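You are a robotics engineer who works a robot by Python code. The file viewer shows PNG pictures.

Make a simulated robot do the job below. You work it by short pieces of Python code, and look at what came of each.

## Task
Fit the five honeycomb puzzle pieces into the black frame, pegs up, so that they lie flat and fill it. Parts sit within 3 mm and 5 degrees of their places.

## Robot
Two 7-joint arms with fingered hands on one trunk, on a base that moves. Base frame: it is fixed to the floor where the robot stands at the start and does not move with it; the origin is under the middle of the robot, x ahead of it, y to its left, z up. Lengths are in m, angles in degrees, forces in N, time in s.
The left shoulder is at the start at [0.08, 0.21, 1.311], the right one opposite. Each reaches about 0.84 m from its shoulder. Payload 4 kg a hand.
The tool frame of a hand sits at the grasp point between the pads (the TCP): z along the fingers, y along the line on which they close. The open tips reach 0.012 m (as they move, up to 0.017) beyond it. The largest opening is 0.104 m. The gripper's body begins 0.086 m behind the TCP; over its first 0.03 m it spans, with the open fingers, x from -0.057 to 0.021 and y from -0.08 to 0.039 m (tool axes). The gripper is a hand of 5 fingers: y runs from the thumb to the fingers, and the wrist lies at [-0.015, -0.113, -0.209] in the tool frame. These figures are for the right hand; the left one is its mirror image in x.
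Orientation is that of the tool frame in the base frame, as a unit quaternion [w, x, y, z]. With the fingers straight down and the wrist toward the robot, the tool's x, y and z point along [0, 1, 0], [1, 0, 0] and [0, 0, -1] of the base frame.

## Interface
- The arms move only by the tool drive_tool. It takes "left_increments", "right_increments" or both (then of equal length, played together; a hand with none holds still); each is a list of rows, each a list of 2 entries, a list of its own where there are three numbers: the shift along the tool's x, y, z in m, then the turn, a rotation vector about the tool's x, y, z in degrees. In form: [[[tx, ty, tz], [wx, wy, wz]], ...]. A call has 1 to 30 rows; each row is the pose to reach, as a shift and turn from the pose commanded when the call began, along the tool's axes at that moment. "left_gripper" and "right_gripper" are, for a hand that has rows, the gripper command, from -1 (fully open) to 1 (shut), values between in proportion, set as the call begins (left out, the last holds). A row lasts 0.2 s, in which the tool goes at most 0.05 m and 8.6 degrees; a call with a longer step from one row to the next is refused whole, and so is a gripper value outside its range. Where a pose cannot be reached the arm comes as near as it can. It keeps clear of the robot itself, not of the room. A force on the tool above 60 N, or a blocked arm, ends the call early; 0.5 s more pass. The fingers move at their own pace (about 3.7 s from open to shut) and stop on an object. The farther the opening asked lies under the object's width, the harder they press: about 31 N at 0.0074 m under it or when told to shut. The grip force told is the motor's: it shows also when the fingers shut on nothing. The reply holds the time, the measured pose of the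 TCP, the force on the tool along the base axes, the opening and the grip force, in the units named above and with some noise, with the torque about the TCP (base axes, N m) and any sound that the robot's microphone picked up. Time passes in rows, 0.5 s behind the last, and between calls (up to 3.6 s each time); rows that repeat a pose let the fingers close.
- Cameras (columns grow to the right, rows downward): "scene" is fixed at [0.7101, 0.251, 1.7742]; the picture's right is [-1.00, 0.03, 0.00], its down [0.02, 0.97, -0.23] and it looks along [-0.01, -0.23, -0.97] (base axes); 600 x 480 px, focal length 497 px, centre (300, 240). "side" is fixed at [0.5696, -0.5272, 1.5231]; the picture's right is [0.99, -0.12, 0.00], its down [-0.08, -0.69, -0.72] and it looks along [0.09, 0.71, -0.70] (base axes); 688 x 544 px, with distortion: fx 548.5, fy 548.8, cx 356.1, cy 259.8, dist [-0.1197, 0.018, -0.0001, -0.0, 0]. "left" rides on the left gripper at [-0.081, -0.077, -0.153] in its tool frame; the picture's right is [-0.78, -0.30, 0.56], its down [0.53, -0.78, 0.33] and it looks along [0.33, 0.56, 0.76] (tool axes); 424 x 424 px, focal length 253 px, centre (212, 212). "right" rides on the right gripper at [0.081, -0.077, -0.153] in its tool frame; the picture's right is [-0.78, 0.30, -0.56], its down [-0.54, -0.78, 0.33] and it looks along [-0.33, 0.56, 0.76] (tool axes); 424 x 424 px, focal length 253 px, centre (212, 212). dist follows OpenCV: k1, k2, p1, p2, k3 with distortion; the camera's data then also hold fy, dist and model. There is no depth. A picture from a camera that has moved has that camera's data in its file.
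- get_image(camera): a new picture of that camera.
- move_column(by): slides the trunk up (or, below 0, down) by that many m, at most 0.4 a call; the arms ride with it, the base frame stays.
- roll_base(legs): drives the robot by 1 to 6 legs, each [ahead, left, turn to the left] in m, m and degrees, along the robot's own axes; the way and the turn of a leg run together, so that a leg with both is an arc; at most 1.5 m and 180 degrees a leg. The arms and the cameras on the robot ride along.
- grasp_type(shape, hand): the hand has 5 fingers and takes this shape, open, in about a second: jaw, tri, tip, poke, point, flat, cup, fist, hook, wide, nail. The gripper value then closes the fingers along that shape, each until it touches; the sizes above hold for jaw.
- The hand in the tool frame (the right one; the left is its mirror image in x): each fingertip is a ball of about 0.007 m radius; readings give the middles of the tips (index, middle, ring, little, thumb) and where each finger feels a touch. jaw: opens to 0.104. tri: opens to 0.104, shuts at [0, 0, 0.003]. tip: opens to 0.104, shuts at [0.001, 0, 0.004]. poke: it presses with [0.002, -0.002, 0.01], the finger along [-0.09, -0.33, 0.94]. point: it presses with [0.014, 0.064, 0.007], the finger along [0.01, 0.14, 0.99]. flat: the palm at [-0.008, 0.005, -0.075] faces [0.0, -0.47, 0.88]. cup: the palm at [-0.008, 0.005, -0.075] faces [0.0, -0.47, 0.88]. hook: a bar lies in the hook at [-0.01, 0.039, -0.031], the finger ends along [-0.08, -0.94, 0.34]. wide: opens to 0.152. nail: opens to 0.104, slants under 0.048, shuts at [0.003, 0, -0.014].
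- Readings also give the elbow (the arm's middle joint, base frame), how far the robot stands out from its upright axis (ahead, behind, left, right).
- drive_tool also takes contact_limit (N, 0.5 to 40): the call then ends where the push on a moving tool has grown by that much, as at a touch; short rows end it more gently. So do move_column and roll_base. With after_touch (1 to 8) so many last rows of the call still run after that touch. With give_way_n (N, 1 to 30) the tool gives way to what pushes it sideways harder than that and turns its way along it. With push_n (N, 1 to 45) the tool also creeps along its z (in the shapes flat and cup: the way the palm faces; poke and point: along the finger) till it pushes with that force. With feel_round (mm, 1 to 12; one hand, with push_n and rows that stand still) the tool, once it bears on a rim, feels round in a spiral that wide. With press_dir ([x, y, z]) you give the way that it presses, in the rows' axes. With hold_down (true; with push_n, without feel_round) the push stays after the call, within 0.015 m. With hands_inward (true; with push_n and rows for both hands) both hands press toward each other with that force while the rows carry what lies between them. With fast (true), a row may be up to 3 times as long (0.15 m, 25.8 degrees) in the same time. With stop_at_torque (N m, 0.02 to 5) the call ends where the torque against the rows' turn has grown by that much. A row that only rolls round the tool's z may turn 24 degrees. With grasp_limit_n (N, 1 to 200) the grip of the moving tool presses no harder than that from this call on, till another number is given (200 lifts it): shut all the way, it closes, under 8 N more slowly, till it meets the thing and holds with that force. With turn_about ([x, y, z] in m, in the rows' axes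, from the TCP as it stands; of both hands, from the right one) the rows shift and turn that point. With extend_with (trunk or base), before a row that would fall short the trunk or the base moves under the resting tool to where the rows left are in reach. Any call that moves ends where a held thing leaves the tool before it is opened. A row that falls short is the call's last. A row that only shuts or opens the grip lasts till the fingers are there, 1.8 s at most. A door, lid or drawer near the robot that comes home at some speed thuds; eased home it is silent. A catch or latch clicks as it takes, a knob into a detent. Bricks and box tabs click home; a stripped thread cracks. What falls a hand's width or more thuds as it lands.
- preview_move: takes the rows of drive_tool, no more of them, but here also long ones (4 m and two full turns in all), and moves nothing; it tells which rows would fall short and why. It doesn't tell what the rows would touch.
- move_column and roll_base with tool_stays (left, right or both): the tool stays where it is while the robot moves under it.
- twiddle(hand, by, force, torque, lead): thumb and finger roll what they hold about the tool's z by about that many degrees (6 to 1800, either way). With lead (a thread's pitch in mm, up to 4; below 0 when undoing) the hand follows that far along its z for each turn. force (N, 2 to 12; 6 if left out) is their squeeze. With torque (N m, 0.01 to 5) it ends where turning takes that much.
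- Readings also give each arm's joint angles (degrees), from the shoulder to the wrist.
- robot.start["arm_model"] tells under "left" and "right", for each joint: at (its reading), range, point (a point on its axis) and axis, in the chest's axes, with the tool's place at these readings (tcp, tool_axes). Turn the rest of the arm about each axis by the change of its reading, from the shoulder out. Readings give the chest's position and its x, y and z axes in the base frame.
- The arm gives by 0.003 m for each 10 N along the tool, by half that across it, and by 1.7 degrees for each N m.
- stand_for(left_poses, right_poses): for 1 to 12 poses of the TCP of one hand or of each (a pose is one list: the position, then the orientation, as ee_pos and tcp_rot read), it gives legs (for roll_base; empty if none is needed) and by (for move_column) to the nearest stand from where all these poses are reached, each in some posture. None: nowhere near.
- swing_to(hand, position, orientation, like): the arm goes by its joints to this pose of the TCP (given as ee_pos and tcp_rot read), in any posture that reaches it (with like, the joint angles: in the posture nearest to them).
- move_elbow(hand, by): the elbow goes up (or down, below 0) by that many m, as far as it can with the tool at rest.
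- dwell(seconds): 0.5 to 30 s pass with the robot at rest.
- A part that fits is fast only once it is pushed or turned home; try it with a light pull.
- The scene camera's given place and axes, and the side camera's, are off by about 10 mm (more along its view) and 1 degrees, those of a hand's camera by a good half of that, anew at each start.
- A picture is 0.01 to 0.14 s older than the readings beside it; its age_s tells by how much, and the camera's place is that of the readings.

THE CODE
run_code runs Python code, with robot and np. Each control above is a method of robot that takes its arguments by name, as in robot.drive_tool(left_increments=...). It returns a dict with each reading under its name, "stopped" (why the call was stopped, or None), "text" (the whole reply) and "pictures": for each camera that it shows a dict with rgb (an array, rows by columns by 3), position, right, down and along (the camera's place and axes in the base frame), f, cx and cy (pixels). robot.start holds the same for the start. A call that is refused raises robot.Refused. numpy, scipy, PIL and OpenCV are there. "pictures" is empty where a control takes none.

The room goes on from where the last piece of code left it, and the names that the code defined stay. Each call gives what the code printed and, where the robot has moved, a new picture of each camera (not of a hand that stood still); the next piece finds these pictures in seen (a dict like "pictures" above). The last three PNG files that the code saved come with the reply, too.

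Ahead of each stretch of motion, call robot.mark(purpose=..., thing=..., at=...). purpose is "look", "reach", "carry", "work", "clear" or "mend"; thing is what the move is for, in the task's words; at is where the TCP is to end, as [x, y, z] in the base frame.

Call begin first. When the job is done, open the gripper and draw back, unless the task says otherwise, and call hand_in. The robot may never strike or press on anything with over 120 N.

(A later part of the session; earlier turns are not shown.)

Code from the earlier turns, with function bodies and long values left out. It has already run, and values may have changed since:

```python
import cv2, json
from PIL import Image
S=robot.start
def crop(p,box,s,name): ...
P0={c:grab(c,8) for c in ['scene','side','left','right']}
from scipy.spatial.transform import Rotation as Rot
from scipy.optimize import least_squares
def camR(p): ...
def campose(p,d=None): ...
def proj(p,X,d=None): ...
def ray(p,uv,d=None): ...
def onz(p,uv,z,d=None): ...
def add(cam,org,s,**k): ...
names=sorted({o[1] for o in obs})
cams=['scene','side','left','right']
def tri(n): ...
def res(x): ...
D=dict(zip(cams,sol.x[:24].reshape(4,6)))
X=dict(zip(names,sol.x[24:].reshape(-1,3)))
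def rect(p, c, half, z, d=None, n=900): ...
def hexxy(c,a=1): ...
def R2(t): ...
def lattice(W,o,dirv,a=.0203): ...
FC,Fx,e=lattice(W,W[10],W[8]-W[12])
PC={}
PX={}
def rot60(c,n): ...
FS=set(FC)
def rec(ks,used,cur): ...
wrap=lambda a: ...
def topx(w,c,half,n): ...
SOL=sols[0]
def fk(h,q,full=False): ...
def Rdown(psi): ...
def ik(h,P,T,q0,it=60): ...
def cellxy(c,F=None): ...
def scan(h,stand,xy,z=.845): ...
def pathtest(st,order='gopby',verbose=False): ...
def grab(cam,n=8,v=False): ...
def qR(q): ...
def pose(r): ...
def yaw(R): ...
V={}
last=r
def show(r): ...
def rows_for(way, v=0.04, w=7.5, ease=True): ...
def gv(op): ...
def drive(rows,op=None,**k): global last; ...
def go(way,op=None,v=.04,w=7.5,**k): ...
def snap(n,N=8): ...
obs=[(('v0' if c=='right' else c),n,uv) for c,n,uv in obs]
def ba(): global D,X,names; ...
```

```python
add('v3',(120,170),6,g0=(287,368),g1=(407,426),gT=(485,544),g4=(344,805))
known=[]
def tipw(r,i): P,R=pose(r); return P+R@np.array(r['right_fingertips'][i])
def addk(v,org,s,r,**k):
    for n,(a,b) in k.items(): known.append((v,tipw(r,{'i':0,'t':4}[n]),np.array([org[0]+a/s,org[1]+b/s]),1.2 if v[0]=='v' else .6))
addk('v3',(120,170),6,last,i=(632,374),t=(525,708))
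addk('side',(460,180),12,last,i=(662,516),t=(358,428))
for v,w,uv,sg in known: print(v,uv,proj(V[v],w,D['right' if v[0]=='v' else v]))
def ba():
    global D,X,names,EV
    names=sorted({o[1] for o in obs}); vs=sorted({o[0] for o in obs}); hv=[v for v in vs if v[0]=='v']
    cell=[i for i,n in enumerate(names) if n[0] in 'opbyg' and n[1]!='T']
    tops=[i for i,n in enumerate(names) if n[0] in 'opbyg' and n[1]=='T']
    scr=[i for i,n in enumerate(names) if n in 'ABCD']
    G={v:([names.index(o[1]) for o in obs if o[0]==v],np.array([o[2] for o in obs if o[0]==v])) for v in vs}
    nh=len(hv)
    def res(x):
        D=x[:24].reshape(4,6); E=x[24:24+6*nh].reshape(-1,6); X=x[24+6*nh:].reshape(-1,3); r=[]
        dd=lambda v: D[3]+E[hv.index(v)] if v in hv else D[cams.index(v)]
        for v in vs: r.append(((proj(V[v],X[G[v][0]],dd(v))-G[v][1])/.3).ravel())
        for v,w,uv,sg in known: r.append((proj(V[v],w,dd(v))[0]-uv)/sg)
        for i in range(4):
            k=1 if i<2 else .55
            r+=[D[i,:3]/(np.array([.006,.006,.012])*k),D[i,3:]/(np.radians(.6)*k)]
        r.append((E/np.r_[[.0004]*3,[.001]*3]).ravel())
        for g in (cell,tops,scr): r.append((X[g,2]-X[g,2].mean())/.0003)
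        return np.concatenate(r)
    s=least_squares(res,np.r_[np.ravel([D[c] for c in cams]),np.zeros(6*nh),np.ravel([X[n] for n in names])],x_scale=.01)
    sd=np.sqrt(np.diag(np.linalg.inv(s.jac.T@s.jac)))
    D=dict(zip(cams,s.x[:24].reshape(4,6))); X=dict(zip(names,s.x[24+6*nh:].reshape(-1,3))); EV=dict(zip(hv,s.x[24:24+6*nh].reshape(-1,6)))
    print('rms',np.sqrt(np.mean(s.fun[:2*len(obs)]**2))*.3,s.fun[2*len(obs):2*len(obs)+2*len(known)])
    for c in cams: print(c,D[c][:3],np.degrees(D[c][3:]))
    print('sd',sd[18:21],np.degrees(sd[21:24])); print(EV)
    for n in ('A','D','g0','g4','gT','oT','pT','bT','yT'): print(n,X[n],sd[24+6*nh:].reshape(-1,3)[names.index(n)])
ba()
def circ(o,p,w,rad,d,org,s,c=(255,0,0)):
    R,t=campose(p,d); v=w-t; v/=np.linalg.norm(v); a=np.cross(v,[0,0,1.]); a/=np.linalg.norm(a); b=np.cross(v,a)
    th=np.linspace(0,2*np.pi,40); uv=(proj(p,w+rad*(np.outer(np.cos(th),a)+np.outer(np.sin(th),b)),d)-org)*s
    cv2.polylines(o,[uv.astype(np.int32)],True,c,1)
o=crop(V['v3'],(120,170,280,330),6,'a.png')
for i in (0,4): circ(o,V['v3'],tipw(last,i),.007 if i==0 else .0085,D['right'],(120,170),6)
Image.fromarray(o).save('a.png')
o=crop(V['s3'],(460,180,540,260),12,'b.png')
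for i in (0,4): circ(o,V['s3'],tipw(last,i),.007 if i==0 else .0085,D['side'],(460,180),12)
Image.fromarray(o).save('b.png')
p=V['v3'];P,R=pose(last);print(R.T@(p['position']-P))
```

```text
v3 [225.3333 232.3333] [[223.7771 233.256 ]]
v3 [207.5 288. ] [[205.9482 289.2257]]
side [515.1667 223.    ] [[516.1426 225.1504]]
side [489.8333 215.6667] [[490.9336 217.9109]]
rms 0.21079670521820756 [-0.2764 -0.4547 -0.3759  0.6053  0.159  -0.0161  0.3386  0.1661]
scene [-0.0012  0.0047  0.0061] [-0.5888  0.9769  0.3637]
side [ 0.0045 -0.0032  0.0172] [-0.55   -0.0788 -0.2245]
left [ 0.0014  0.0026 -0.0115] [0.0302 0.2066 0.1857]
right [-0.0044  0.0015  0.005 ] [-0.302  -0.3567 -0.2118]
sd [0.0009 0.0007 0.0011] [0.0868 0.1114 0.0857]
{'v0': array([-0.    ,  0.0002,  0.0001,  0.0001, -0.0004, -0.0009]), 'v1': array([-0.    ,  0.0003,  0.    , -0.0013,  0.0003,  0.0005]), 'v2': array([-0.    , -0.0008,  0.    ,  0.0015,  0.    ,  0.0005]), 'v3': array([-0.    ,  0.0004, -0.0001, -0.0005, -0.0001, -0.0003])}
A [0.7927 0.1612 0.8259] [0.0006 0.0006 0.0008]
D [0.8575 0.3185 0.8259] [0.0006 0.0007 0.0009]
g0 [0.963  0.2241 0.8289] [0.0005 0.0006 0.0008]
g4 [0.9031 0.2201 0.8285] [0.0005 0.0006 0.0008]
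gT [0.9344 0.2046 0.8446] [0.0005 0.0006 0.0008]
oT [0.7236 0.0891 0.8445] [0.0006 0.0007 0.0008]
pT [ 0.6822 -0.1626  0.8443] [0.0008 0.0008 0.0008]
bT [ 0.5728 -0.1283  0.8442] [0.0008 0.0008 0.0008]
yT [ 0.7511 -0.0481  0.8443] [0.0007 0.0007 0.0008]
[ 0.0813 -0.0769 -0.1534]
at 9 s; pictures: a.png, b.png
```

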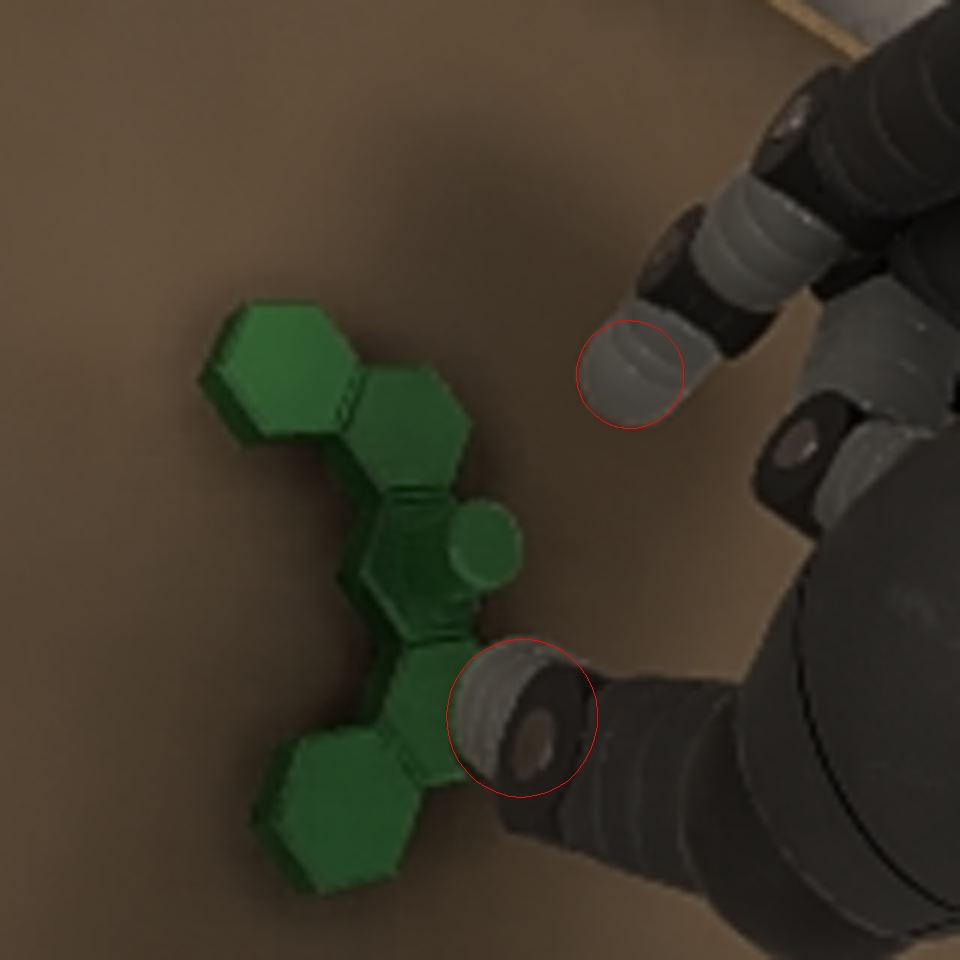

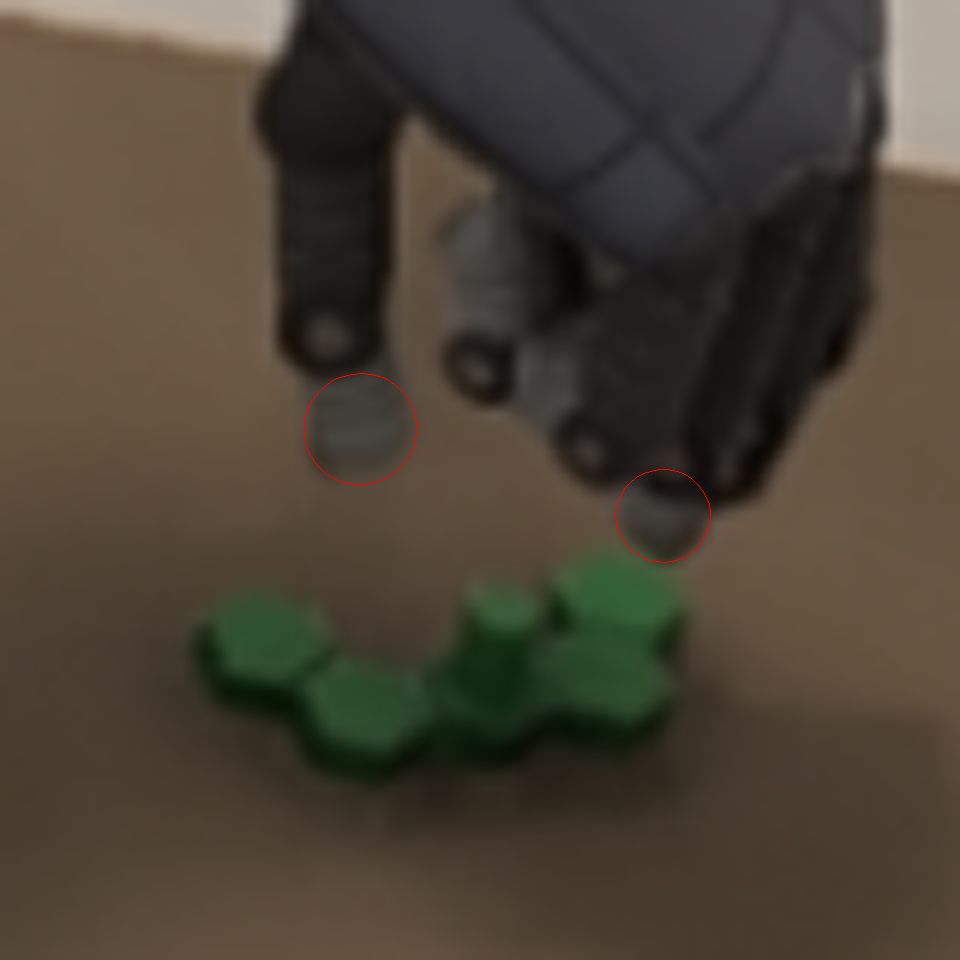

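```python
from scipy.ndimage import map_coordinates, gaussian_filter, binary_dilation
NB=[(1,0),(0,1),(-1,1),(-1,0),(0,-1),(1,-1)]
NRM=np.array([[np.cos(i*np.pi/3),np.sin(i*np.pi/3)] for i in range(6)])
GEO=dict(a=.0202,w=.019,t=.008,pr=.006,ph=.016,fh=.006,fw=.0202)
def piece_pts(k,g,m=5):
    # local frame: origin at the peg's foot on the top face. returns points, outward helper, tangent, kind
    pts=[];tan=[];kind=[];out=[]; cs=set(PC[k])
    for c in PC[k]:
        o=hexxy(c,g['a'])[0]
        for i in range(6):
            if (c[0]+NB[i][0],c[1]+NB[i][1]) in cs: continue
            n=NRM[i]; t=np.array([-n[1],n[0]])
            for s in np.linspace(-.32,.32,m):
                xy=o+n*g['w']/2+t*s*.011
                for z,kd in ((0,0),(-g['t'],1)):
                    pts.append([*xy,z]);tan.append([*t,0]);kind.append(kd);out.append([*n,0])
    for th in np.linspace(0,2*np.pi,24,endpoint=False):
        n=np.array([np.cos(th),np.sin(th)]); pts.append([*(n*g['pr']),g['ph']]);tan.append([-n[1],n[0],0]);kind.append(2);out.append([*n,0])
    return np.array(pts),np.array(tan),np.array(kind),np.array(out)
def inside_cells(Q,cells,a,w,z0,z1):
    ins=np.zeros(Q.shape[:-1],bool)
    for o in hexxy(cells,a): ins|=(np.abs((Q[...,:2]-o)@NRM[:3].T).max(-1)<w/2)
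    return ins&(Q[...,2]>z0)&(Q[...,2]<z1)
def inside_piece(Q,k,g,e=-1e-4,ep=0):
    return inside_cells(Q,PC[k],g['a'],g['w']+2*e,-g['t']-e,e)|((np.hypot(Q[...,0],Q[...,1])<g['pr']+e+ep)&(Q[...,2]>0)&(Q[...,2]<g['ph']+e))
def T6(x): return Rot.from_rotvec([x[4],x[5],0]).as_matrix()@Rot.from_rotvec([0,0,x[3]]).as_matrix(),np.array(x[:3])
def samp(im,uv): return np.stack([map_coordinates(im[...,c],[uv[...,1]-.5,uv[...,0]-.5],order=3,mode='nearest',prefilter=False) for c in range(3)],-1)
def colmask(p,k):
    h,s,v=cv2.split(cv2.cvtColor(p['f32']/255,cv2.COLOR_RGB2HSV))
    return {'g':(h>75)&(h<160)&(s>.25),'o':(h>8)&(h<32)&(s>.66),'y':(h>38)&(h<62)&(s>.6),'b':(h>200)&(h<240)&(s>.42),'p':((h>315)|(h<2))&(s>.25)}[k]
def edge_search(p,uv,nn,rng,lum=False):
    s=np.arange(-rng-.5,rng+.51,.125); pr=samp(p['f32'],uv[:,None]+s[None,:,None]*nn[:,None])
    gr=(pr[:,8:]-pr[:,:-8]); g=np.linalg.norm(gr,axis=2) if lum is False else gr.sum(2)*lum/1.73; s=s[4:-4]
    pk=np.zeros_like(g); pk[:,1:-1]=g[:,1:-1]*((g[:,1:-1]>=g[:,2:])&(g[:,1:-1]>=g[:,:-2]))
    j=np.argmax(pk*np.exp(-.5*(s/rng)**2),1); return s[j],pk[np.arange(len(j)),j]
def piece_edges(p,d,k,x,g,rng,hand=None):
    pts,tan,kind,out=piece_pts(k,g); R,t=T6(x); C=R.T@(campose(p,d)[1]-t)
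    v=C-pts; v/=np.linalg.norm(v,axis=1)[:,None]
    ok=~inside_piece(pts[:,None]+v[:,None]*np.arange(.0003,.04,.0003)[None,:,None],k,g,ep=.001).any(1)
    W=pts@R.T+t; uv=proj(p,W,d); tt=proj(p,W+1e-3*tan@R.T,d)-uv; tt/=np.linalg.norm(tt,axis=1)[:,None]; nn=np.c_[tt[:,1],-tt[:,0]]
    nn*=np.sign(((proj(p,W+1e-3*out@R.T,d)-uv)*nn).sum(1))[:,None]
    side=((proj(p,W-g['t']*R[:,2],d)-uv)*nn).sum(1)   # >0: side face seen, its width in px
    ok&=np.where(kind==1,side>2.5,(side<0.2)|(side>2.5))
    ok&=(uv>3).all(1)&(uv<np.array(p['rgb'].shape[1::-1])-3).all(1)
    cm=colmask(p,k); at=lambda m,u:m[np.clip(u[:,1].astype(int),0,m.shape[0]-1),np.clip(u[:,0].astype(int),0,m.shape[1]-1)]
    s,st=edge_search(p,uv,nn,rng); e=uv+nn*s[:,None]
    ok&=(st>3)&at(cm,e-nn*1.5)
    if hand is not None: ok&=~at(hand,e)
    return ok,e,nn,kind
def handmask(p,d,r,grow=.0015):
    m=np.zeros(p['rgb'].shape[:2],np.uint8); P,R=pose(r); ft=np.array(r['right_fingertips'])
    for tip,dr,r0,r1 in ((ft[0],np.array([0,.55,-.83]),.007,.010),(ft[4],np.array([0,-.3,-.95]),.008,.012)):
        for s in np.linspace(0,1,12):
            w=P+R@(tip+dr*.04*s); uv=proj(p,w,d)[0]; z=(w-campose(p,d)[1])@campose(p,d)[0][:,2]
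            cv2.circle(m,(int(uv[0]),int(uv[1])),int(round((r0+(r1-r0)*s+grow)*p['f']/z)),1,-1)
    return m>0
def fit_piece(views,k,x0,free=(0,1,3),geo=(),prior=None,rngs=(4,2.5,1.5,1.5),verbose=True):
    x=np.array(x0,float); g=dict(GEO); free=list(free)
    for rng in rngs:
        E=[piece_edges(p,d,k,x,g,rng,h) for p,d,h in views]
        def res(z):
            xx=x.copy(); xx[free]=z[:len(free)]; gg=dict(g); gg.update(zip(geo,z[len(free):]))
            R,t=T6(xx); W=piece_pts(k,gg)[0]@R.T+t
            r=[((proj(p,W[ok],d)-e[ok])*nn[ok]).sum(1) for (p,d,h),(ok,e,nn,kd) in zip(views,E)]
            if prior is not None: r.append((xx-np.array(x0))/np.array(prior)*.3)
            return np.concatenate(r)
        s=least_squares(res,np.r_[x[free],[g[n] for n in geo]],loss='soft_l1',f_scale=.25,x_scale=1e-3)
        x[free]=s.x[:len(free)]; g.update(zip(geo,s.x[len(free):]))
    if verbose: print(k,'xyz',x[:3],'yaw,tilt',np.degrees(x[3:]).round(2),'n',len(s.fun),'med',np.median(np.abs(s.fun)).round(2),{n:round(g[n]*1e3,2) for n in geo})
    return x,g,E
def draw_piece(o,p,d,k,x,org,s,c=(255,255,255),g=None,bottom=False):
    g=g or GEO; R,t=T6(x); th=np.arange(6)*np.pi/3+np.pi/6
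    def pl(L): cv2.polylines(o,[((proj(p,L@R.T+t,d)-org)*s*16-8).astype(np.int32)],True,c,1,cv2.LINE_AA,4)
    for oo in hexxy(PC[k],g['a']):
        for z in ([0,-g['t']] if bottom else [0]): pl(np.c_[oo+g['w']/np.sqrt(3)*np.c_[np.cos(th),np.sin(th)],np.full(6,z)])
    th=np.linspace(0,2*np.pi,30); pl(np.c_[g['pr']*np.cos(th),g['pr']*np.sin(th),np.full(30,g['ph'])])
def bright(p,gm=.65): return (255*(p['f32']/255)**gm).astype(np.uint8)
dR=D['right']
vw=[(V['v3'],dR+EV['v3'],handmask(V['v3'],dR,last)),(V['v2'],dR+EV['v2'],None),(V['v1'],dR+EV['v1'],None)]
xg,g,E=fit_piece(vw,'g',[.9344,.2046,.8287,PX['g'][2],0,0],free=(0,1,2,3),geo=('a','w','t','pr','ph'))
xg,g,E=fit_piece(vw[:1],'g',xg,free=(0,1,3),geo=('a','w','t','pr','ph'))
o=crop(bright(V['v3']),(140,205,260,330),8,'a.png'); draw_piece(o,V['v3'],vw[0][1],'g',xg,(140,205),8,g=g,bottom=True)
for u in (E[0][1][E[0][0]]-(140,205))*8: cv2.circle(o,(int(u[0]),int(u[1])),2,(255,0,0),-1)
Image.fromarray(o).save('a.png')
```

```text
g xyz [0.9339 0.2049 0.8296] yaw,tilt [3.37 0.   0.  ] n 283 med 0.14 {'a': np.float64(19.85), 'w': np.float64(19.04), 't': np.float64(7.59), 'pr': np.float64(5.93), 'ph': np.float64(16.31)}
g xyz [0.934  0.2048 0.8296] yaw,tilt [3.35 0.   0.  ] n 137 med 0.13 {'a': np.float64(19.83), 'w': np.float64(19.27), 't': np.float64(7.54), 'pr': np.float64(6.06), 'ph': np.float64(16.31)}
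at 9 s; pictures: a.png
```

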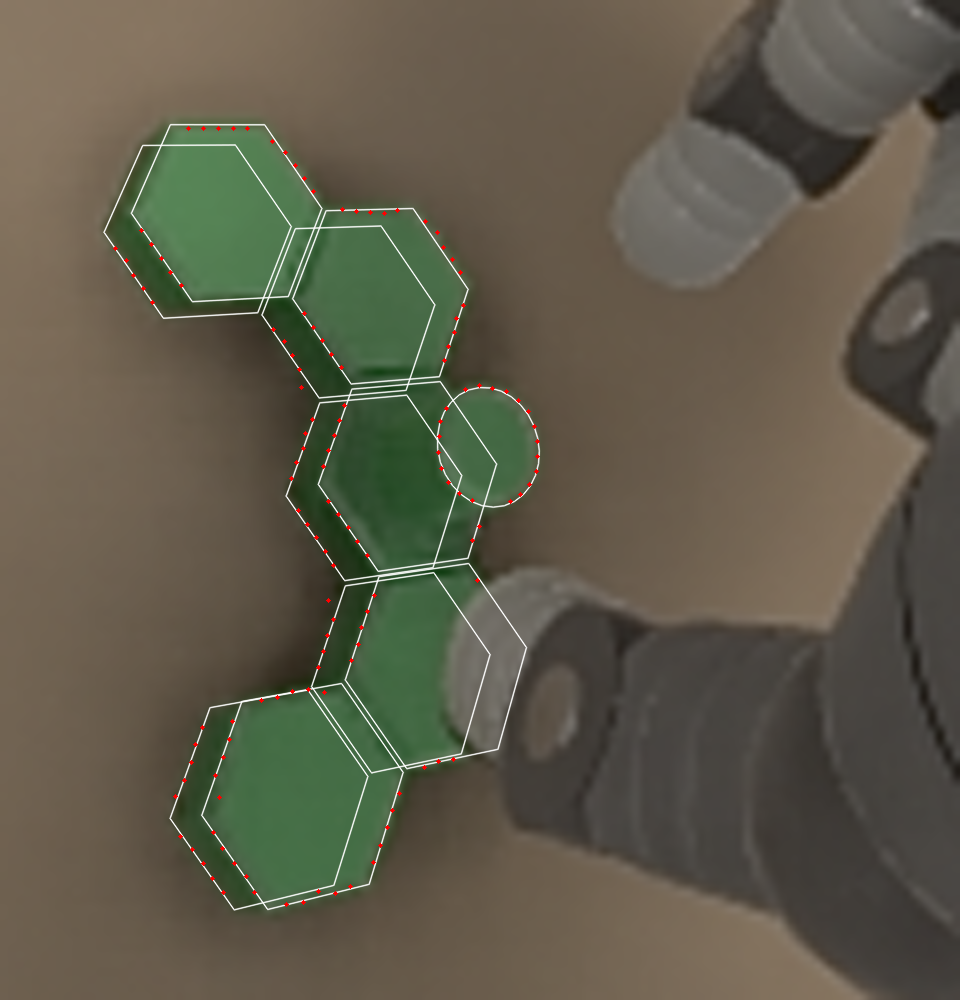

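```python
GEO.update(a=.020,w=.0192,t=.0076,pr=.006,ph=.0163)
Rtc=Rot.from_matrix([pose(V[v]['r'])[1].T@camR(V[v]) for v in ('v0','v1','v2','v3')]).mean().as_matrix()
for v in ('v0','v1','v2','v3'): print(camR(V[v]).T@(pose(V[v]['r'])[0]-V[v]['position']))
tcp_c=camR(V['v3']).T@(pose(last)[0]-V['v3']['position'])
def tcp_of(p): R=camR(p); return np.array(p['position'])+R@tcp_c,R@Rtc.T
def now(): return tcp_of(robot.get_image(camera='right')['pictures']['right'])
def rows_for(way,v=0.04,w=7.5,ease=True,Tend=None):
    P,R=now(); y0=yaw(R)
    W=np.array([np.r_[P,y0]]+[np.array(a,float) for a in way])
    d=np.maximum(np.linalg.norm(np.diff(W[:,:3],axis=0),axis=1)/v,np.abs(np.diff(W[:,3]))/w); s=np.r_[0,np.cumsum(np.maximum(d,1e-6))]
    t=np.linspace(0,s[-1],600); Q=np.c_[[np.interp(t,s,W[:,i]) for i in range(4)]].T
    if len(way)>1:
        m=max(1,int(600*min(0.8/s[-1],.2))); E=np.r_[2*Q[0]-Q[m:0:-1],Q,2*Q[-1]-Q[-2:-m-2:-1]]
        Q=np.c_[[np.convolve(E[:,i],np.ones(2*m+1)/(2*m+1),'valid') for i in range(4)]].T
    n=int(np.ceil(s[-1]+(1.0 if ease else 0))); st=np.ones(max(n,1))
    if ease and n>2: st[0]=st[-1]=.5
    u=np.cumsum(st)/st.sum()*s[-1]
    tilt=Rot.from_matrix(Rdown(y0).T@R).as_rotvec(); rows=[]
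    te=np.zeros(3) if Tend is None else Rot.from_matrix(Rdown(W[-1,3]).T@Tend).as_rotvec()
    for a in u:
        x=np.array([np.interp(a,t,Q[:,i]) for i in range(4)]); f=a/s[-1]
        T=Rdown(x[3])@Rot.from_rotvec(tilt*(1-f)+te*f).as_matrix()
        rows.append([(R.T@(x[:3]-P)).tolist(),Rot.from_matrix(R.T@T).as_rotvec(degrees=True).tolist()])
    return rows
def go(way,op=None,v=.04,w=7.5,Tend=None,**k): return drive(rows_for(way,np.array(v),w,Tend=Tend),op,**k)
xg,g,E=fit_piece([(V['v3'],dR,vw[0][2])],'g',xg,free=(0,1,2,3))
print(now())
go([(xg[0],xg[1],0.8435,-30)],op=0.024,v=.012); snap('v4'); print(last['right_fingertips'],now())
def look_piece(n,k,x0,free=(0,1,2,3),prior=None,name='a.png',box=None,rngs=(4,2.5,1.5,1.5)):
    p=V[n]; x,g,E=fit_piece([(p,dR,handmask(p,dR,p['r']))],k,x0,free=free,prior=prior,rngs=rngs)
    c=proj(p,x[:3],dR)[0].astype(int); box=box or (c[0]-75,c[1]-75,c[0]+75,c[1]+75)
    o=crop(bright(p),box,6,name); draw_piece(o,p,dR,k,x,box[:2],6)
    for u in (E[0][1][E[0][0]]-box[:2])*6: cv2.circle(o,(int(u[0]),int(u[1])),2,(255,0,0),-1)
    Image.fromarray(o).save(name)
    P,R=tcp_of(p); print('  peg foot in tool frame (mm)',(R.T@(x[:3]-P)*1e3).round(2))
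    return x
xg=look_piece('v4','g',xg)
```

```text
[0.0009 0.0344 0.1866]
[0.0017 0.0361 0.1872]
[0.0013 0.0328 0.1861]
[0.0006 0.0349 0.1866]
g xyz [0.9346 0.2042 0.8286] yaw,tilt [3.31 0.   0.  ] n 135 med 0.13 {}
(array([0.9319, 0.2065, 0.8748]), array([[ 0.4987,  0.8668,  0.0018],
       [ 0.8668, -0.4987, -0.0019],
       [-0.0008,  0.0025, -1.    ]]))
stop None | P [0.9346 0.2045 0.8437] yaw -29.90 z [-0.0047  0.0042 -1.    ] F [0.5, 0.5, -0.5] open 0.0249 grip 0.0 q [-4.4, 28.9, -9.9, 49.1, -30.1, -60.5, 70.0]
[[0.0001, 0.0193, 0.0039], [-0.0078, -0.0043, -0.0474], [-0.0248, -0.0071, -0.0544], [-0.0362, -0.0075, -0.062], [0.0, -0.0197, 0.0022]] (array([0.9335, 0.2032, 0.8427]), array([[ 0.4979,  0.8672, -0.0039],
       [ 0.8672, -0.4979,  0.0066],
       [ 0.0038, -0.0067, -1.    ]]))
g xyz [0.9347 0.2039 0.8285] yaw,tilt [3.49 0.   0.  ] n 125 med 0.13 {}
  peg foot in tool frame (mm) [ 1.09  0.74 14.23]
at 10 s; pictures: scene, right, side, a.png
```

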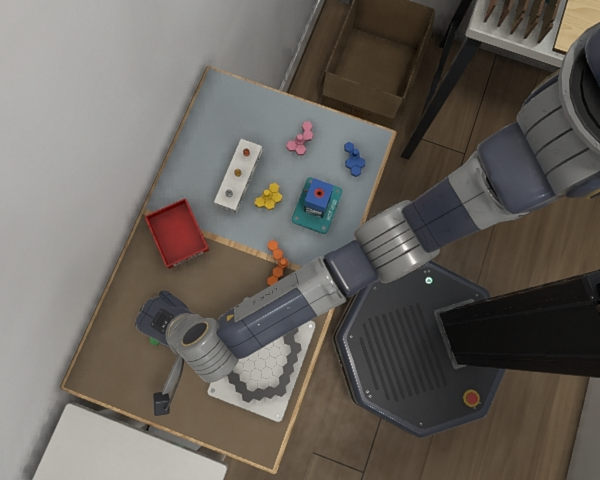

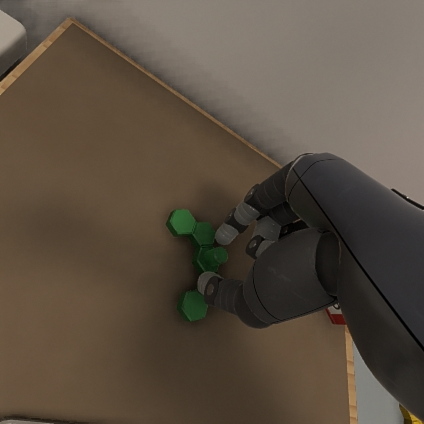

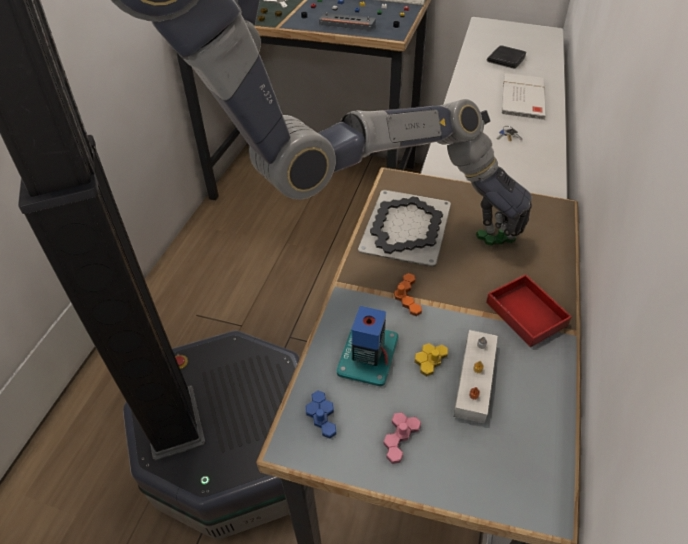

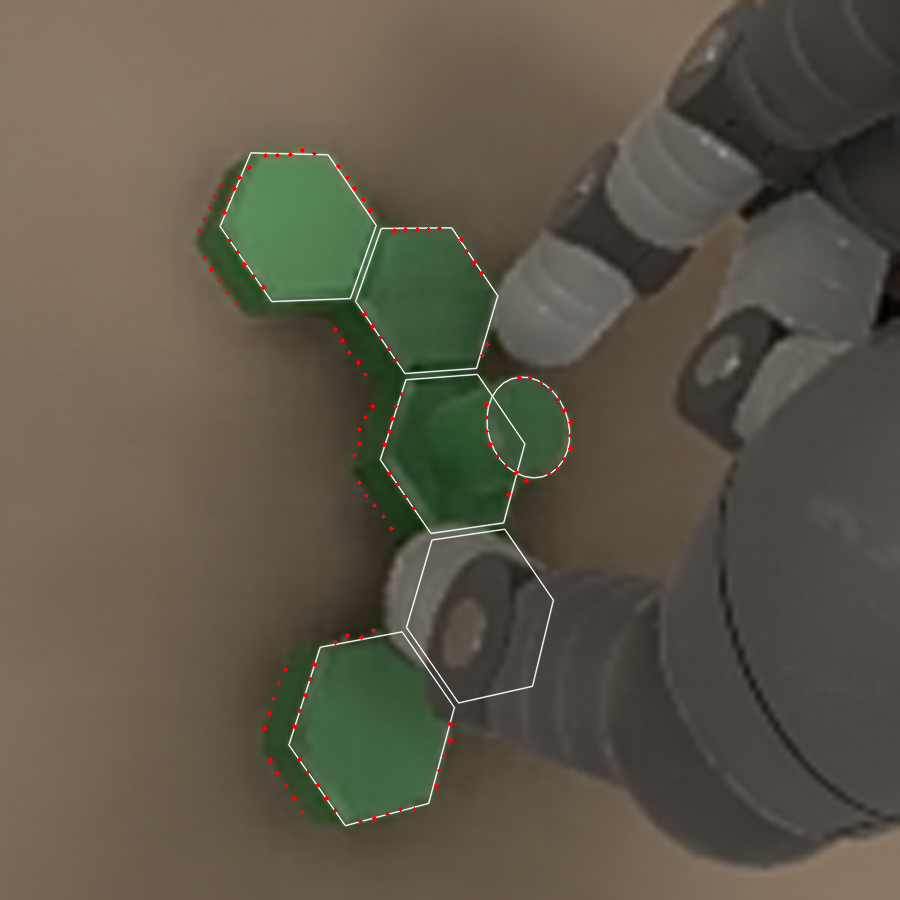

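```python
drive([[[0.0009,0.0005,0],[0,0,0]]]*4,op=0,grasp_limit_n=10); print(last['text'][last['text'].find('right_ee'):])
snap('v5'); xg5=look_piece('v5','g',xg,free=range(6))
```

```text
stop None | P [0.9358 0.2035 0.8446] yaw -29.90 z [-0.0047  0.0042 -1.    ] F [-0.1, -1.2, 1.4] open 0.0115 grip 8.6 q [-4.5, 29.2, -9.9, 48.8, -30.1, -60.5, 70.0]
right_ee_pos: [0.9358, 0.2035, 0.8446]
right_tcp_rot: [-0.003, 0.866, 0.501, -0.001]
right_ft_force: [-0.1, -1.2, 1.4]
right_mean force: [-0.06, -0.07, 0.46]
right_torque: [-0.03, 0.05, -0.01]
right_opening: 0.0115
right_finger_force: 8.6
right_shape: tip
right_fingertips: [[0.0007, 0.0111, 0.0028], [-0.0083, -0.0036, -0.0484], [-0.0246, -0.0063, -0.0587], [-0.0369, -0.0089, -0.0637], [0.0001, -0.0101, 0.0015]]
right_touch: [[0.0002, 0.0072, 0.003], -, -, -, [-0.0006, -0.0051, 0.0021]]
right_joint angles: [-4.5, 29.2, -9.9, 48.8, -30.1, -60.5, 70.0]
right_elbow: [0.5645, 0.1102, 1.0988]
right joints allow a turn about the tool's z of: [40.0, -120.0]
trunk travel left (down, up): [-0.746, 0.094]
robot x, y, heading: [0.3087, 0.2536, 15.1]
stands out: [0.635, 0.27, 0.279, 0.279]
chest position: [0.3125, 0.2534, 1.3712]
chest axes: [[0.9659, 0.2589, -0.0026], [-0.2589, 0.9659, -0.0001], [0.0025, 0.0008, 1.0]]
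g xyz [0.9345 0.2049 0.83  ] yaw,tilt [4.74 0.06 1.07] n 120 med 0.13 {}
  peg foot in tool frame (mm) [-0.16  0.13 13.57]
at 11 s; pictures: scene, right, side, a.png
```

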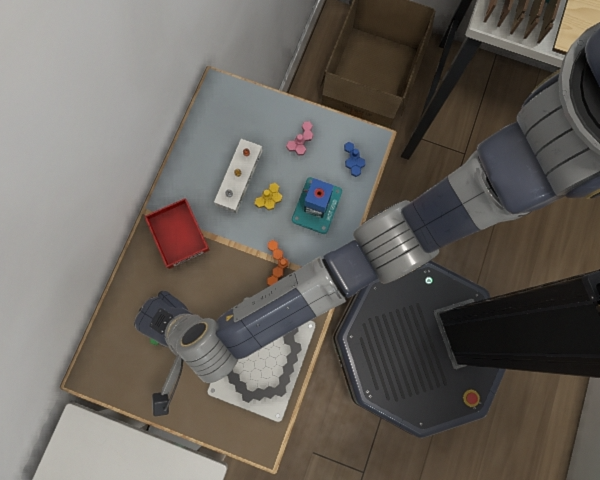

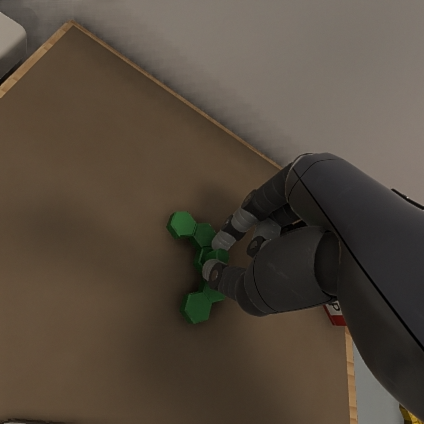

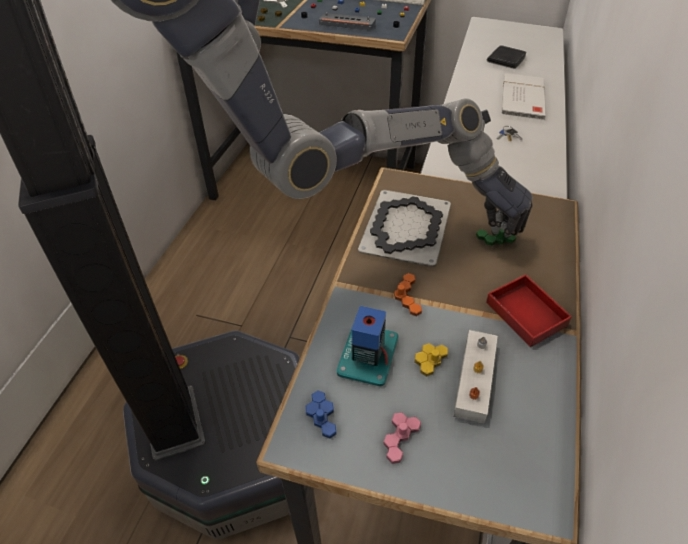

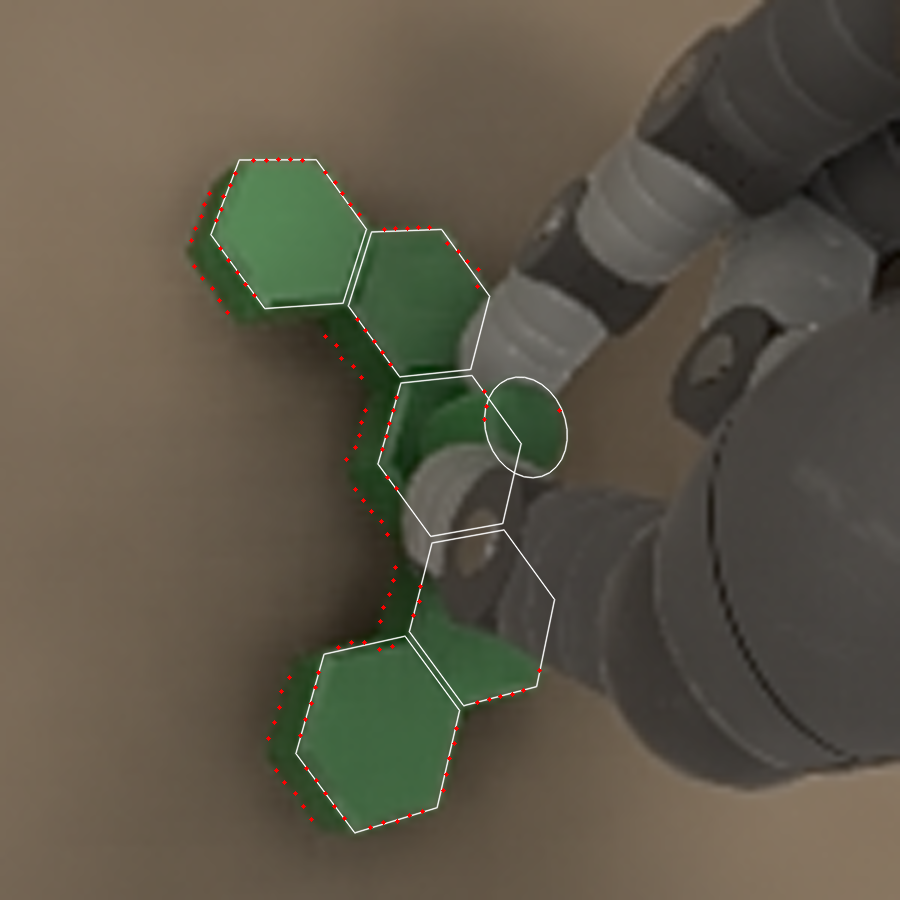

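```python
RING=sorted({(q+a,r+b) for q,r in FC for a,b in NB}-FS); RS=set(RING)
GEO.update(fh=.005,fi=0.,fo=0.)
def frame_pts(g,m=4):
    pts=[];tan=[];kind=[];out=[]
    for c in RING+FC:
        o=hexxy(c,g['a'])[0]
        for i in range(6):
            nb=(c[0]+NB[i][0],c[1]+NB[i][1]); n=NRM[i]; t=np.array([-n[1],n[0]])
            if c in RS:
                if nb in RS: continue
                off=g['a']/2-(g['fi'] if nb in FS else g['fo']); zs=((g['fh'],0),(0,1))
            else:
                if nb not in FS or i>2: continue
                off=g['a']/2; zs=((0,2),)
            for s in np.linspace(-.3,.3,m):
                for z,kd in zs: pts.append([*(o+n*off+t*s*.0115),z]);tan.append([*t,0]);kind.append(kd);out.append([*n,0])
    return np.array(pts),np.array(tan),np.array(kind),np.array(out)
def frame_edges(p,d,x,g,rng,hand=None):
    pts,tan,kind,out=frame_pts(g); R,t=T6(x); C=R.T@(campose(p,d)[1]-t)
    v=C-pts; v/=np.linalg.norm(v,axis=1)[:,None]
    ok=~inside_cells(pts[:,None]+v[:,None]*np.arange(.0005,.012,.0005)[None,:,None],RING,g['a'],g['a']-2*max(g['fi'],g['fo'],0)-.0002,0,g['fh']).any(1)
    W=pts@R.T+t; uv=proj(p,W,d); tt=proj(p,W+1e-3*tan@R.T,d)-uv; tt/=np.linalg.norm(tt,axis=1)[:,None]; nn=np.c_[tt[:,1],-tt[:,0]]
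    nn*=np.sign(((proj(p,W+1e-3*out@R.T,d)-uv)*nn).sum(1))[:,None]
    facing=(v*out).sum(1)>0
    ok&=np.where(kind==1,facing,np.where(kind==0,~facing,True))
    ok&=(uv>4).all(1)&(uv<np.array(p['rgb'].shape[1::-1])-4).all(1)
    s,st=edge_search(p,uv,nn,rng,lum=1)
    ss=np.arange(-rng-1.5,rng+1.51,.125); pr=samp(p['f32'],uv[:,None]+ss[None,:,None]*nn[:,None]).mean(2)
    rd=np.minimum(pr[:,24:],pr[:,:-24])-pr[:,12:-12]; rd2=(pr[:,24:]+pr[:,:-24])/2-pr[:,12:-12]; j=np.argmax(rd2*(rd>0),1); ii=np.arange(len(j))
    s=np.where(kind==2,ss[12:-12][j],s); e=uv+nn*s[:,None]
    lo=samp(p['f32'],e+2*nn).mean(1); li=samp(p['f32'],e-2*nn).mean(1)
    ok&=np.where(kind==2,(rd[ii,j]>4)&(lo>85)&(li>85),(st>20)&(lo>li*1.35))
    cm=np.zeros(p['rgb'].shape[:2],bool)
    for k in 'obpyg': cm|=colmask(p,k)
    cm=binary_dilation(cv2.morphologyEx(cm.astype(np.uint8),cv2.MORPH_OPEN,np.ones((3,3),np.uint8)),iterations=3)
    if hand is not None: cm|=hand
    ok&=~cm[np.clip(e[:,1].astype(int),0,cm.shape[0]-1),np.clip(e[:,0].astype(int),0,cm.shape[1]-1)]
    return ok,e,nn,kind
def fit_frame(views,x0,free=(0,1,2,3),geo=(),rngs=(4,2.5,1.5),verbose=True):
    x=np.array(x0,float); g=dict(GEO); free=list(free)
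    for rng in rngs:
        E=[frame_edges(p,d,x,g,rng,h) for p,d,h in views]; L=frame_pts(g)[0]
        def res(z):
            xx=x.copy(); xx[free]=z[:len(free)]; gg=dict(g); gg.update(zip(geo,z[len(free):]))
            R,t=T6(xx); W=(frame_pts(gg)[0] if geo else L)@R.T+t
            return np.concatenate([((proj(p,W[ok],d)-e[ok])*nn[ok]).sum(1) for (p,d,h),(ok,e,nn,kd) in zip(views,E)])
        s=least_squares(res,np.r_[x[free],[g[n] for n in geo]],loss='soft_l1',f_scale=.25,x_scale=1e-3)
        x[free]=s.x[:len(free)]; g.update(zip(geo,s.x[len(free):]))
    if verbose: print('frame xyz',x[:3],'yaw,tilt',np.degrees(x[3:]).round(2),'n',len(s.fun),'med',np.median(np.abs(s.fun)).round(2),{n:round(float(g[n])*1e3,2) for n in geo})
    return x,g,E
uv=np.array([(195+a/7,285+b/7) for r_ in [[(385,355),(461,343),(537,333),(612,322)],[(358,430),(434,418),(511,406),(587,396)],[(330,504),(406,491),(482,479)]] for a,b in r_])
c=onz(P0['scene'],uv[-1],0.8255,D['scene'])[0]
xf,g,E=fit_frame([(V['scene'],D['scene'],None)],[*c,Fx[2],0,0],free=(0,1,3),rngs=(2,1.5))
fv=[(V['v1'],dR+EV['v1'],None),(V['v2'],dR+EV['v2'],None),(V['scene'],D['scene'],None),(V['side'],D['side'],None)]
xf,g,E=fit_frame(fv,xf,geo=('a','fh','fi','fo'),rngs=(2.5,1.5,1.5))
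GEO.update({n:g[n] for n in ('fh','fi','fo')})
for v in fv: fit_frame([v],xf,rngs=(2,1.5))
```

```text
frame xyz [0.7637 0.2566 0.8255] yaw,tilt [7.64 0.   0.  ] n 522 med 0.12 {}
frame xyz [0.7638 0.2563 0.8252] yaw,tilt [7.66 0.   0.  ] n 1570 med 0.12 {'a': 20.0, 'fh': 5.36, 'fi': -0.01, 'fo': 0.03}
frame xyz [0.7637 0.2562 0.8255] yaw,tilt [7.7 0.  0. ] n 473 med 0.12 {}
frame xyz [0.7638 0.2563 0.8255] yaw,tilt [7.63 0.   0.  ] n 161 med 0.11 {}
frame xyz [0.7638 0.2566 0.8243] yaw,tilt [7.64 0.   0.  ] n 523 med 0.12 {}
frame xyz [0.7641 0.256  0.8254] yaw,tilt [7.69 0.   0.  ] n 422 med 0.12 {}
at 11 s; pictures: none, as the robot has not moved
```

```python
XF=xf.copy()
def target(k,xf=None):
    xf=XF if xf is None else xf; R,t=T6(xf)
    return np.r_[R@np.r_[hexxy(SOL[k][1],GEO['a'])[0],GEO['t']]+t,xf[3]+SOL[k][0]*np.pi/3,xf[4],xf[5]]
def tcp_for(xt,x,p,level=True):
    # TCP pose that brings the held piece (pose x in picture p) to pose xt
    P,R=tcp_of(p); x=np.array(x)
    if not level: x=np.r_[x[:4],0,0]
    Rp,tp=T6(x); Rt,tt=T6(xt); M=Rt@Rp.T
    return tt+M@(P-tp),M@R
Pt,Rt=tcp_for(target('g'),xg5,V['v5'],False); print(Pt,yaw(Rt))
P,R=now()
rows=rows_for([(P[0],P[1],.875,yaw(R)),(Pt[0],Pt[1],.885,yaw(Rt)),(Pt[0],Pt[1],Pt[2]+.011,yaw(Rt))],v=np.array([.012,.03,.012]),w=7)
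pv=robot.preview_move(right_increments=rows); print(len(rows),pv['text'])
```

```text
[0.7911 0.2774 0.8464] 92.99206007866924
24 every row is in reach
right fingertips at the last pose, as now bent (base frame): [[0.791, 0.289, 0.855], [0.801, 0.274, 0.907], [0.818, 0.272, 0.916], [0.83, 0.272, 0.922], [0.793, 0.268, 0.856]]
at 11 s; pictures: scene, side
```

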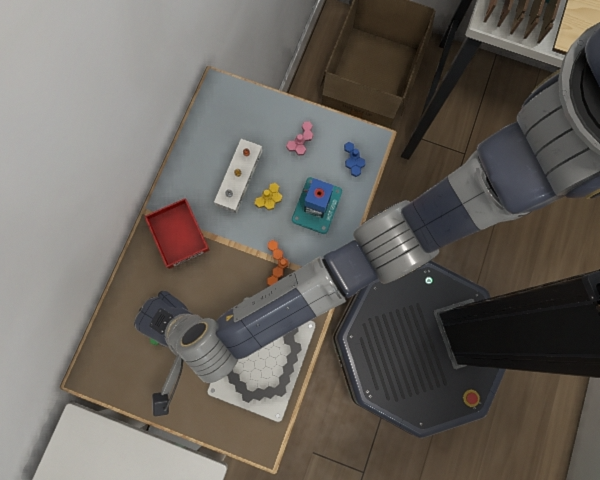

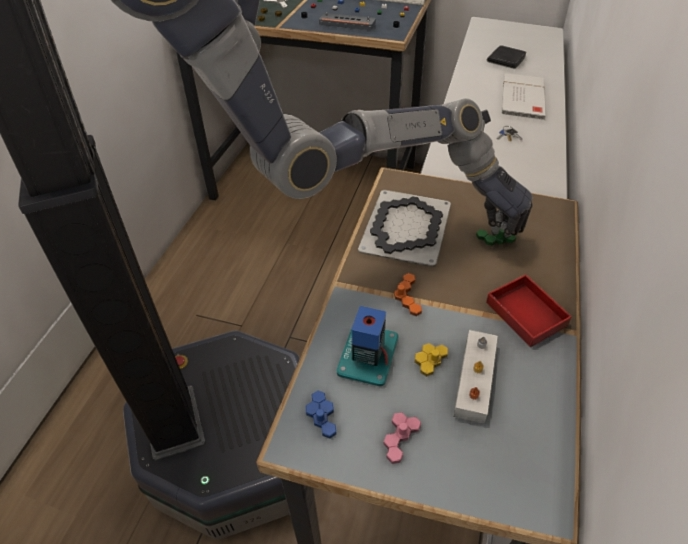

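```python
robot.mark(purpose='carry',thing='green puzzle piece',at=Pt.tolist())
drive(rows); snap('v6'); print(last['right_fingertips'],last.get('right_touch'))
def x6(R,t):
    z=R[:,2]; ax=np.cross([0,0,1],z); n=np.linalg.norm(ax); rv=ax/n*np.arcsin(min(1,n)) if n>1e-9 else np.zeros(3)
    Rz=Rot.from_rotvec(-rv).as_matrix()@R
    return np.r_[t,np.arctan2(Rz[1,0],Rz[0,0]),rv[:2]]
def carried(x,p0,p1):
    P0_,R0=tcp_of(p0); P1,R1=tcp_of(p1); R,t=T6(x); M=R1@R0.T
    return x6(M@R,P1+M@(t-P0_))
def bighand(p):
    m=handmask(p,dR,p['r'],.003).astype(np.uint8)
    cv2.fillPoly(m,[np.array([(424,424),(380,424),(335,318),(250,335),(228,300),(240,240),(240,180),(305,145),(424,190)],np.int32)],1)
    return m>0
xg6=look_piece('v6','g',carried(xg5,V['v5'],V['v6']),free=range(6))
xf6,g,E=fit_frame([(V['v6'],dR,bighand(V['v6']))],XF)
_=fit_frame([(V['v6'],dR,bighand(V['v6']))],xf6,free=range(6),geo=('fh','fi','fo'))
print(target('g',xf6)[:3],np.degrees(target('g',xf6)[3]))
```

```text
stop None | P [0.7945 0.2769 0.8596] yaw 93.32 z [-0.0059 -0.0042 -1.    ] F [-0.2, -0.9, 0.5] open 0.0103 grip 10.3 q [15.8, 20.9, -22.8, 63.8, 44.6, -74.8, -80.6]
[[0.0007, 0.0111, 0.0028], [-0.007, -0.0022, -0.0584], [-0.0248, -0.0039, -0.0656], [-0.037, -0.0049, -0.0715], [0.0001, -0.0101, 0.0015]] [[-0.0008, 0.0071, 0.0026], None, None, None, [-0.0014, -0.0047, 0.0028]]
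g xyz [0.7906 0.2775 0.8448] yaw,tilt [125.66  -3.31  -0.94] n 121 med 0.18 {}
  peg foot in tool frame (mm) [ 0.27 -0.55 12.68]
frame xyz [0.7621 0.2557 0.8257] yaw,tilt [7.68 0.   0.  ] n 397 med 0.12 {}
frame xyz [0.7621 0.2557 0.8253] yaw,tilt [ 7.68  0.1  -0.18] n 397 med 0.12 {'fh': 5.76, 'fi': -0.03, 'fo': -0.01}
[0.7895 0.2768 0.8333] 127.67500029885394
at 17 s; pictures: scene, right, side, a.png
```

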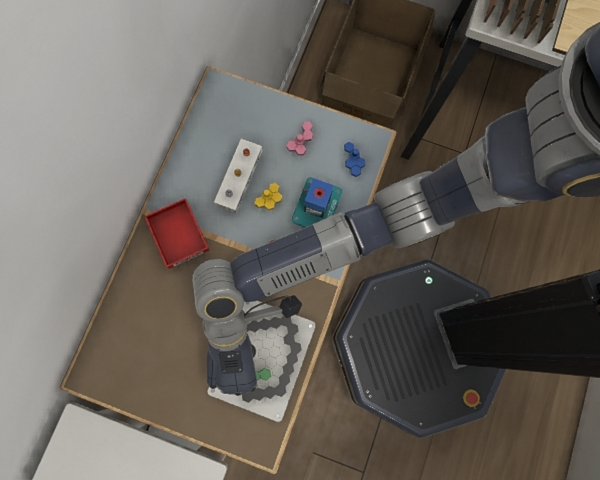

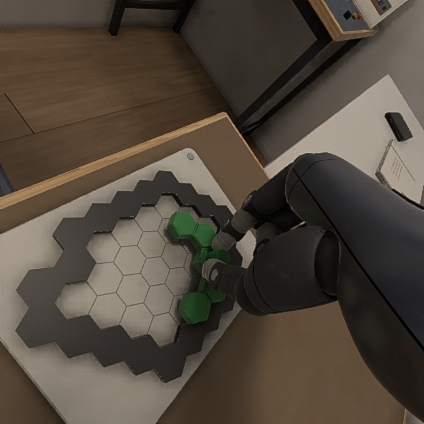

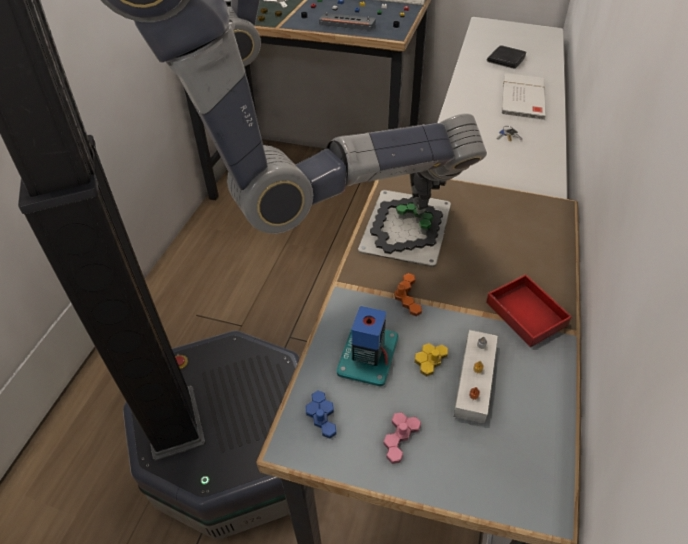

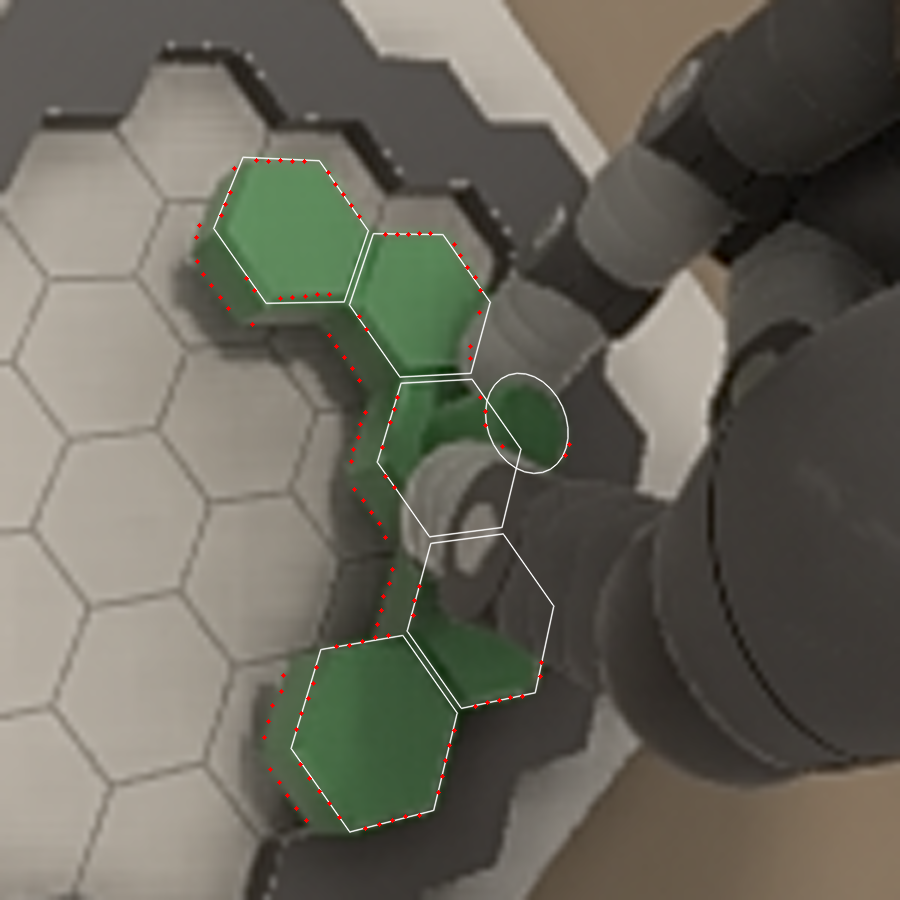

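```python
box=(160,203,240,330)
a=crop(bright(V['v5'],.55),box,9,'a.png');b=crop(bright(V['v6'],.55),box,9,'a.png')
Image.fromarray(np.hstack([a,b])).save('a.png')
def gness(p): f=p['f32']; return np.clip((f[...,1]-f[...,0])/(f[...,1]+f[...,0]+4)*400+70,0,255).astype(np.uint8)
a=crop(gness(V['v5']),box,9,'b.png');b=crop(gness(V['v6']),box,9,'b.png')
Image.fromarray(np.hstack([np.dstack([a,b,b]),np.dstack([b,b,b])])).save('b.png')
print(now())
```

```text
(array([0.7909, 0.2781, 0.8575]), array([[-0.9984, -0.0561, -0.0058],
       [-0.0561,  0.9984, -0.0029],
       [ 0.006 , -0.0026, -1.    ]]))
at 17 s; pictures: a.png, b.png
```

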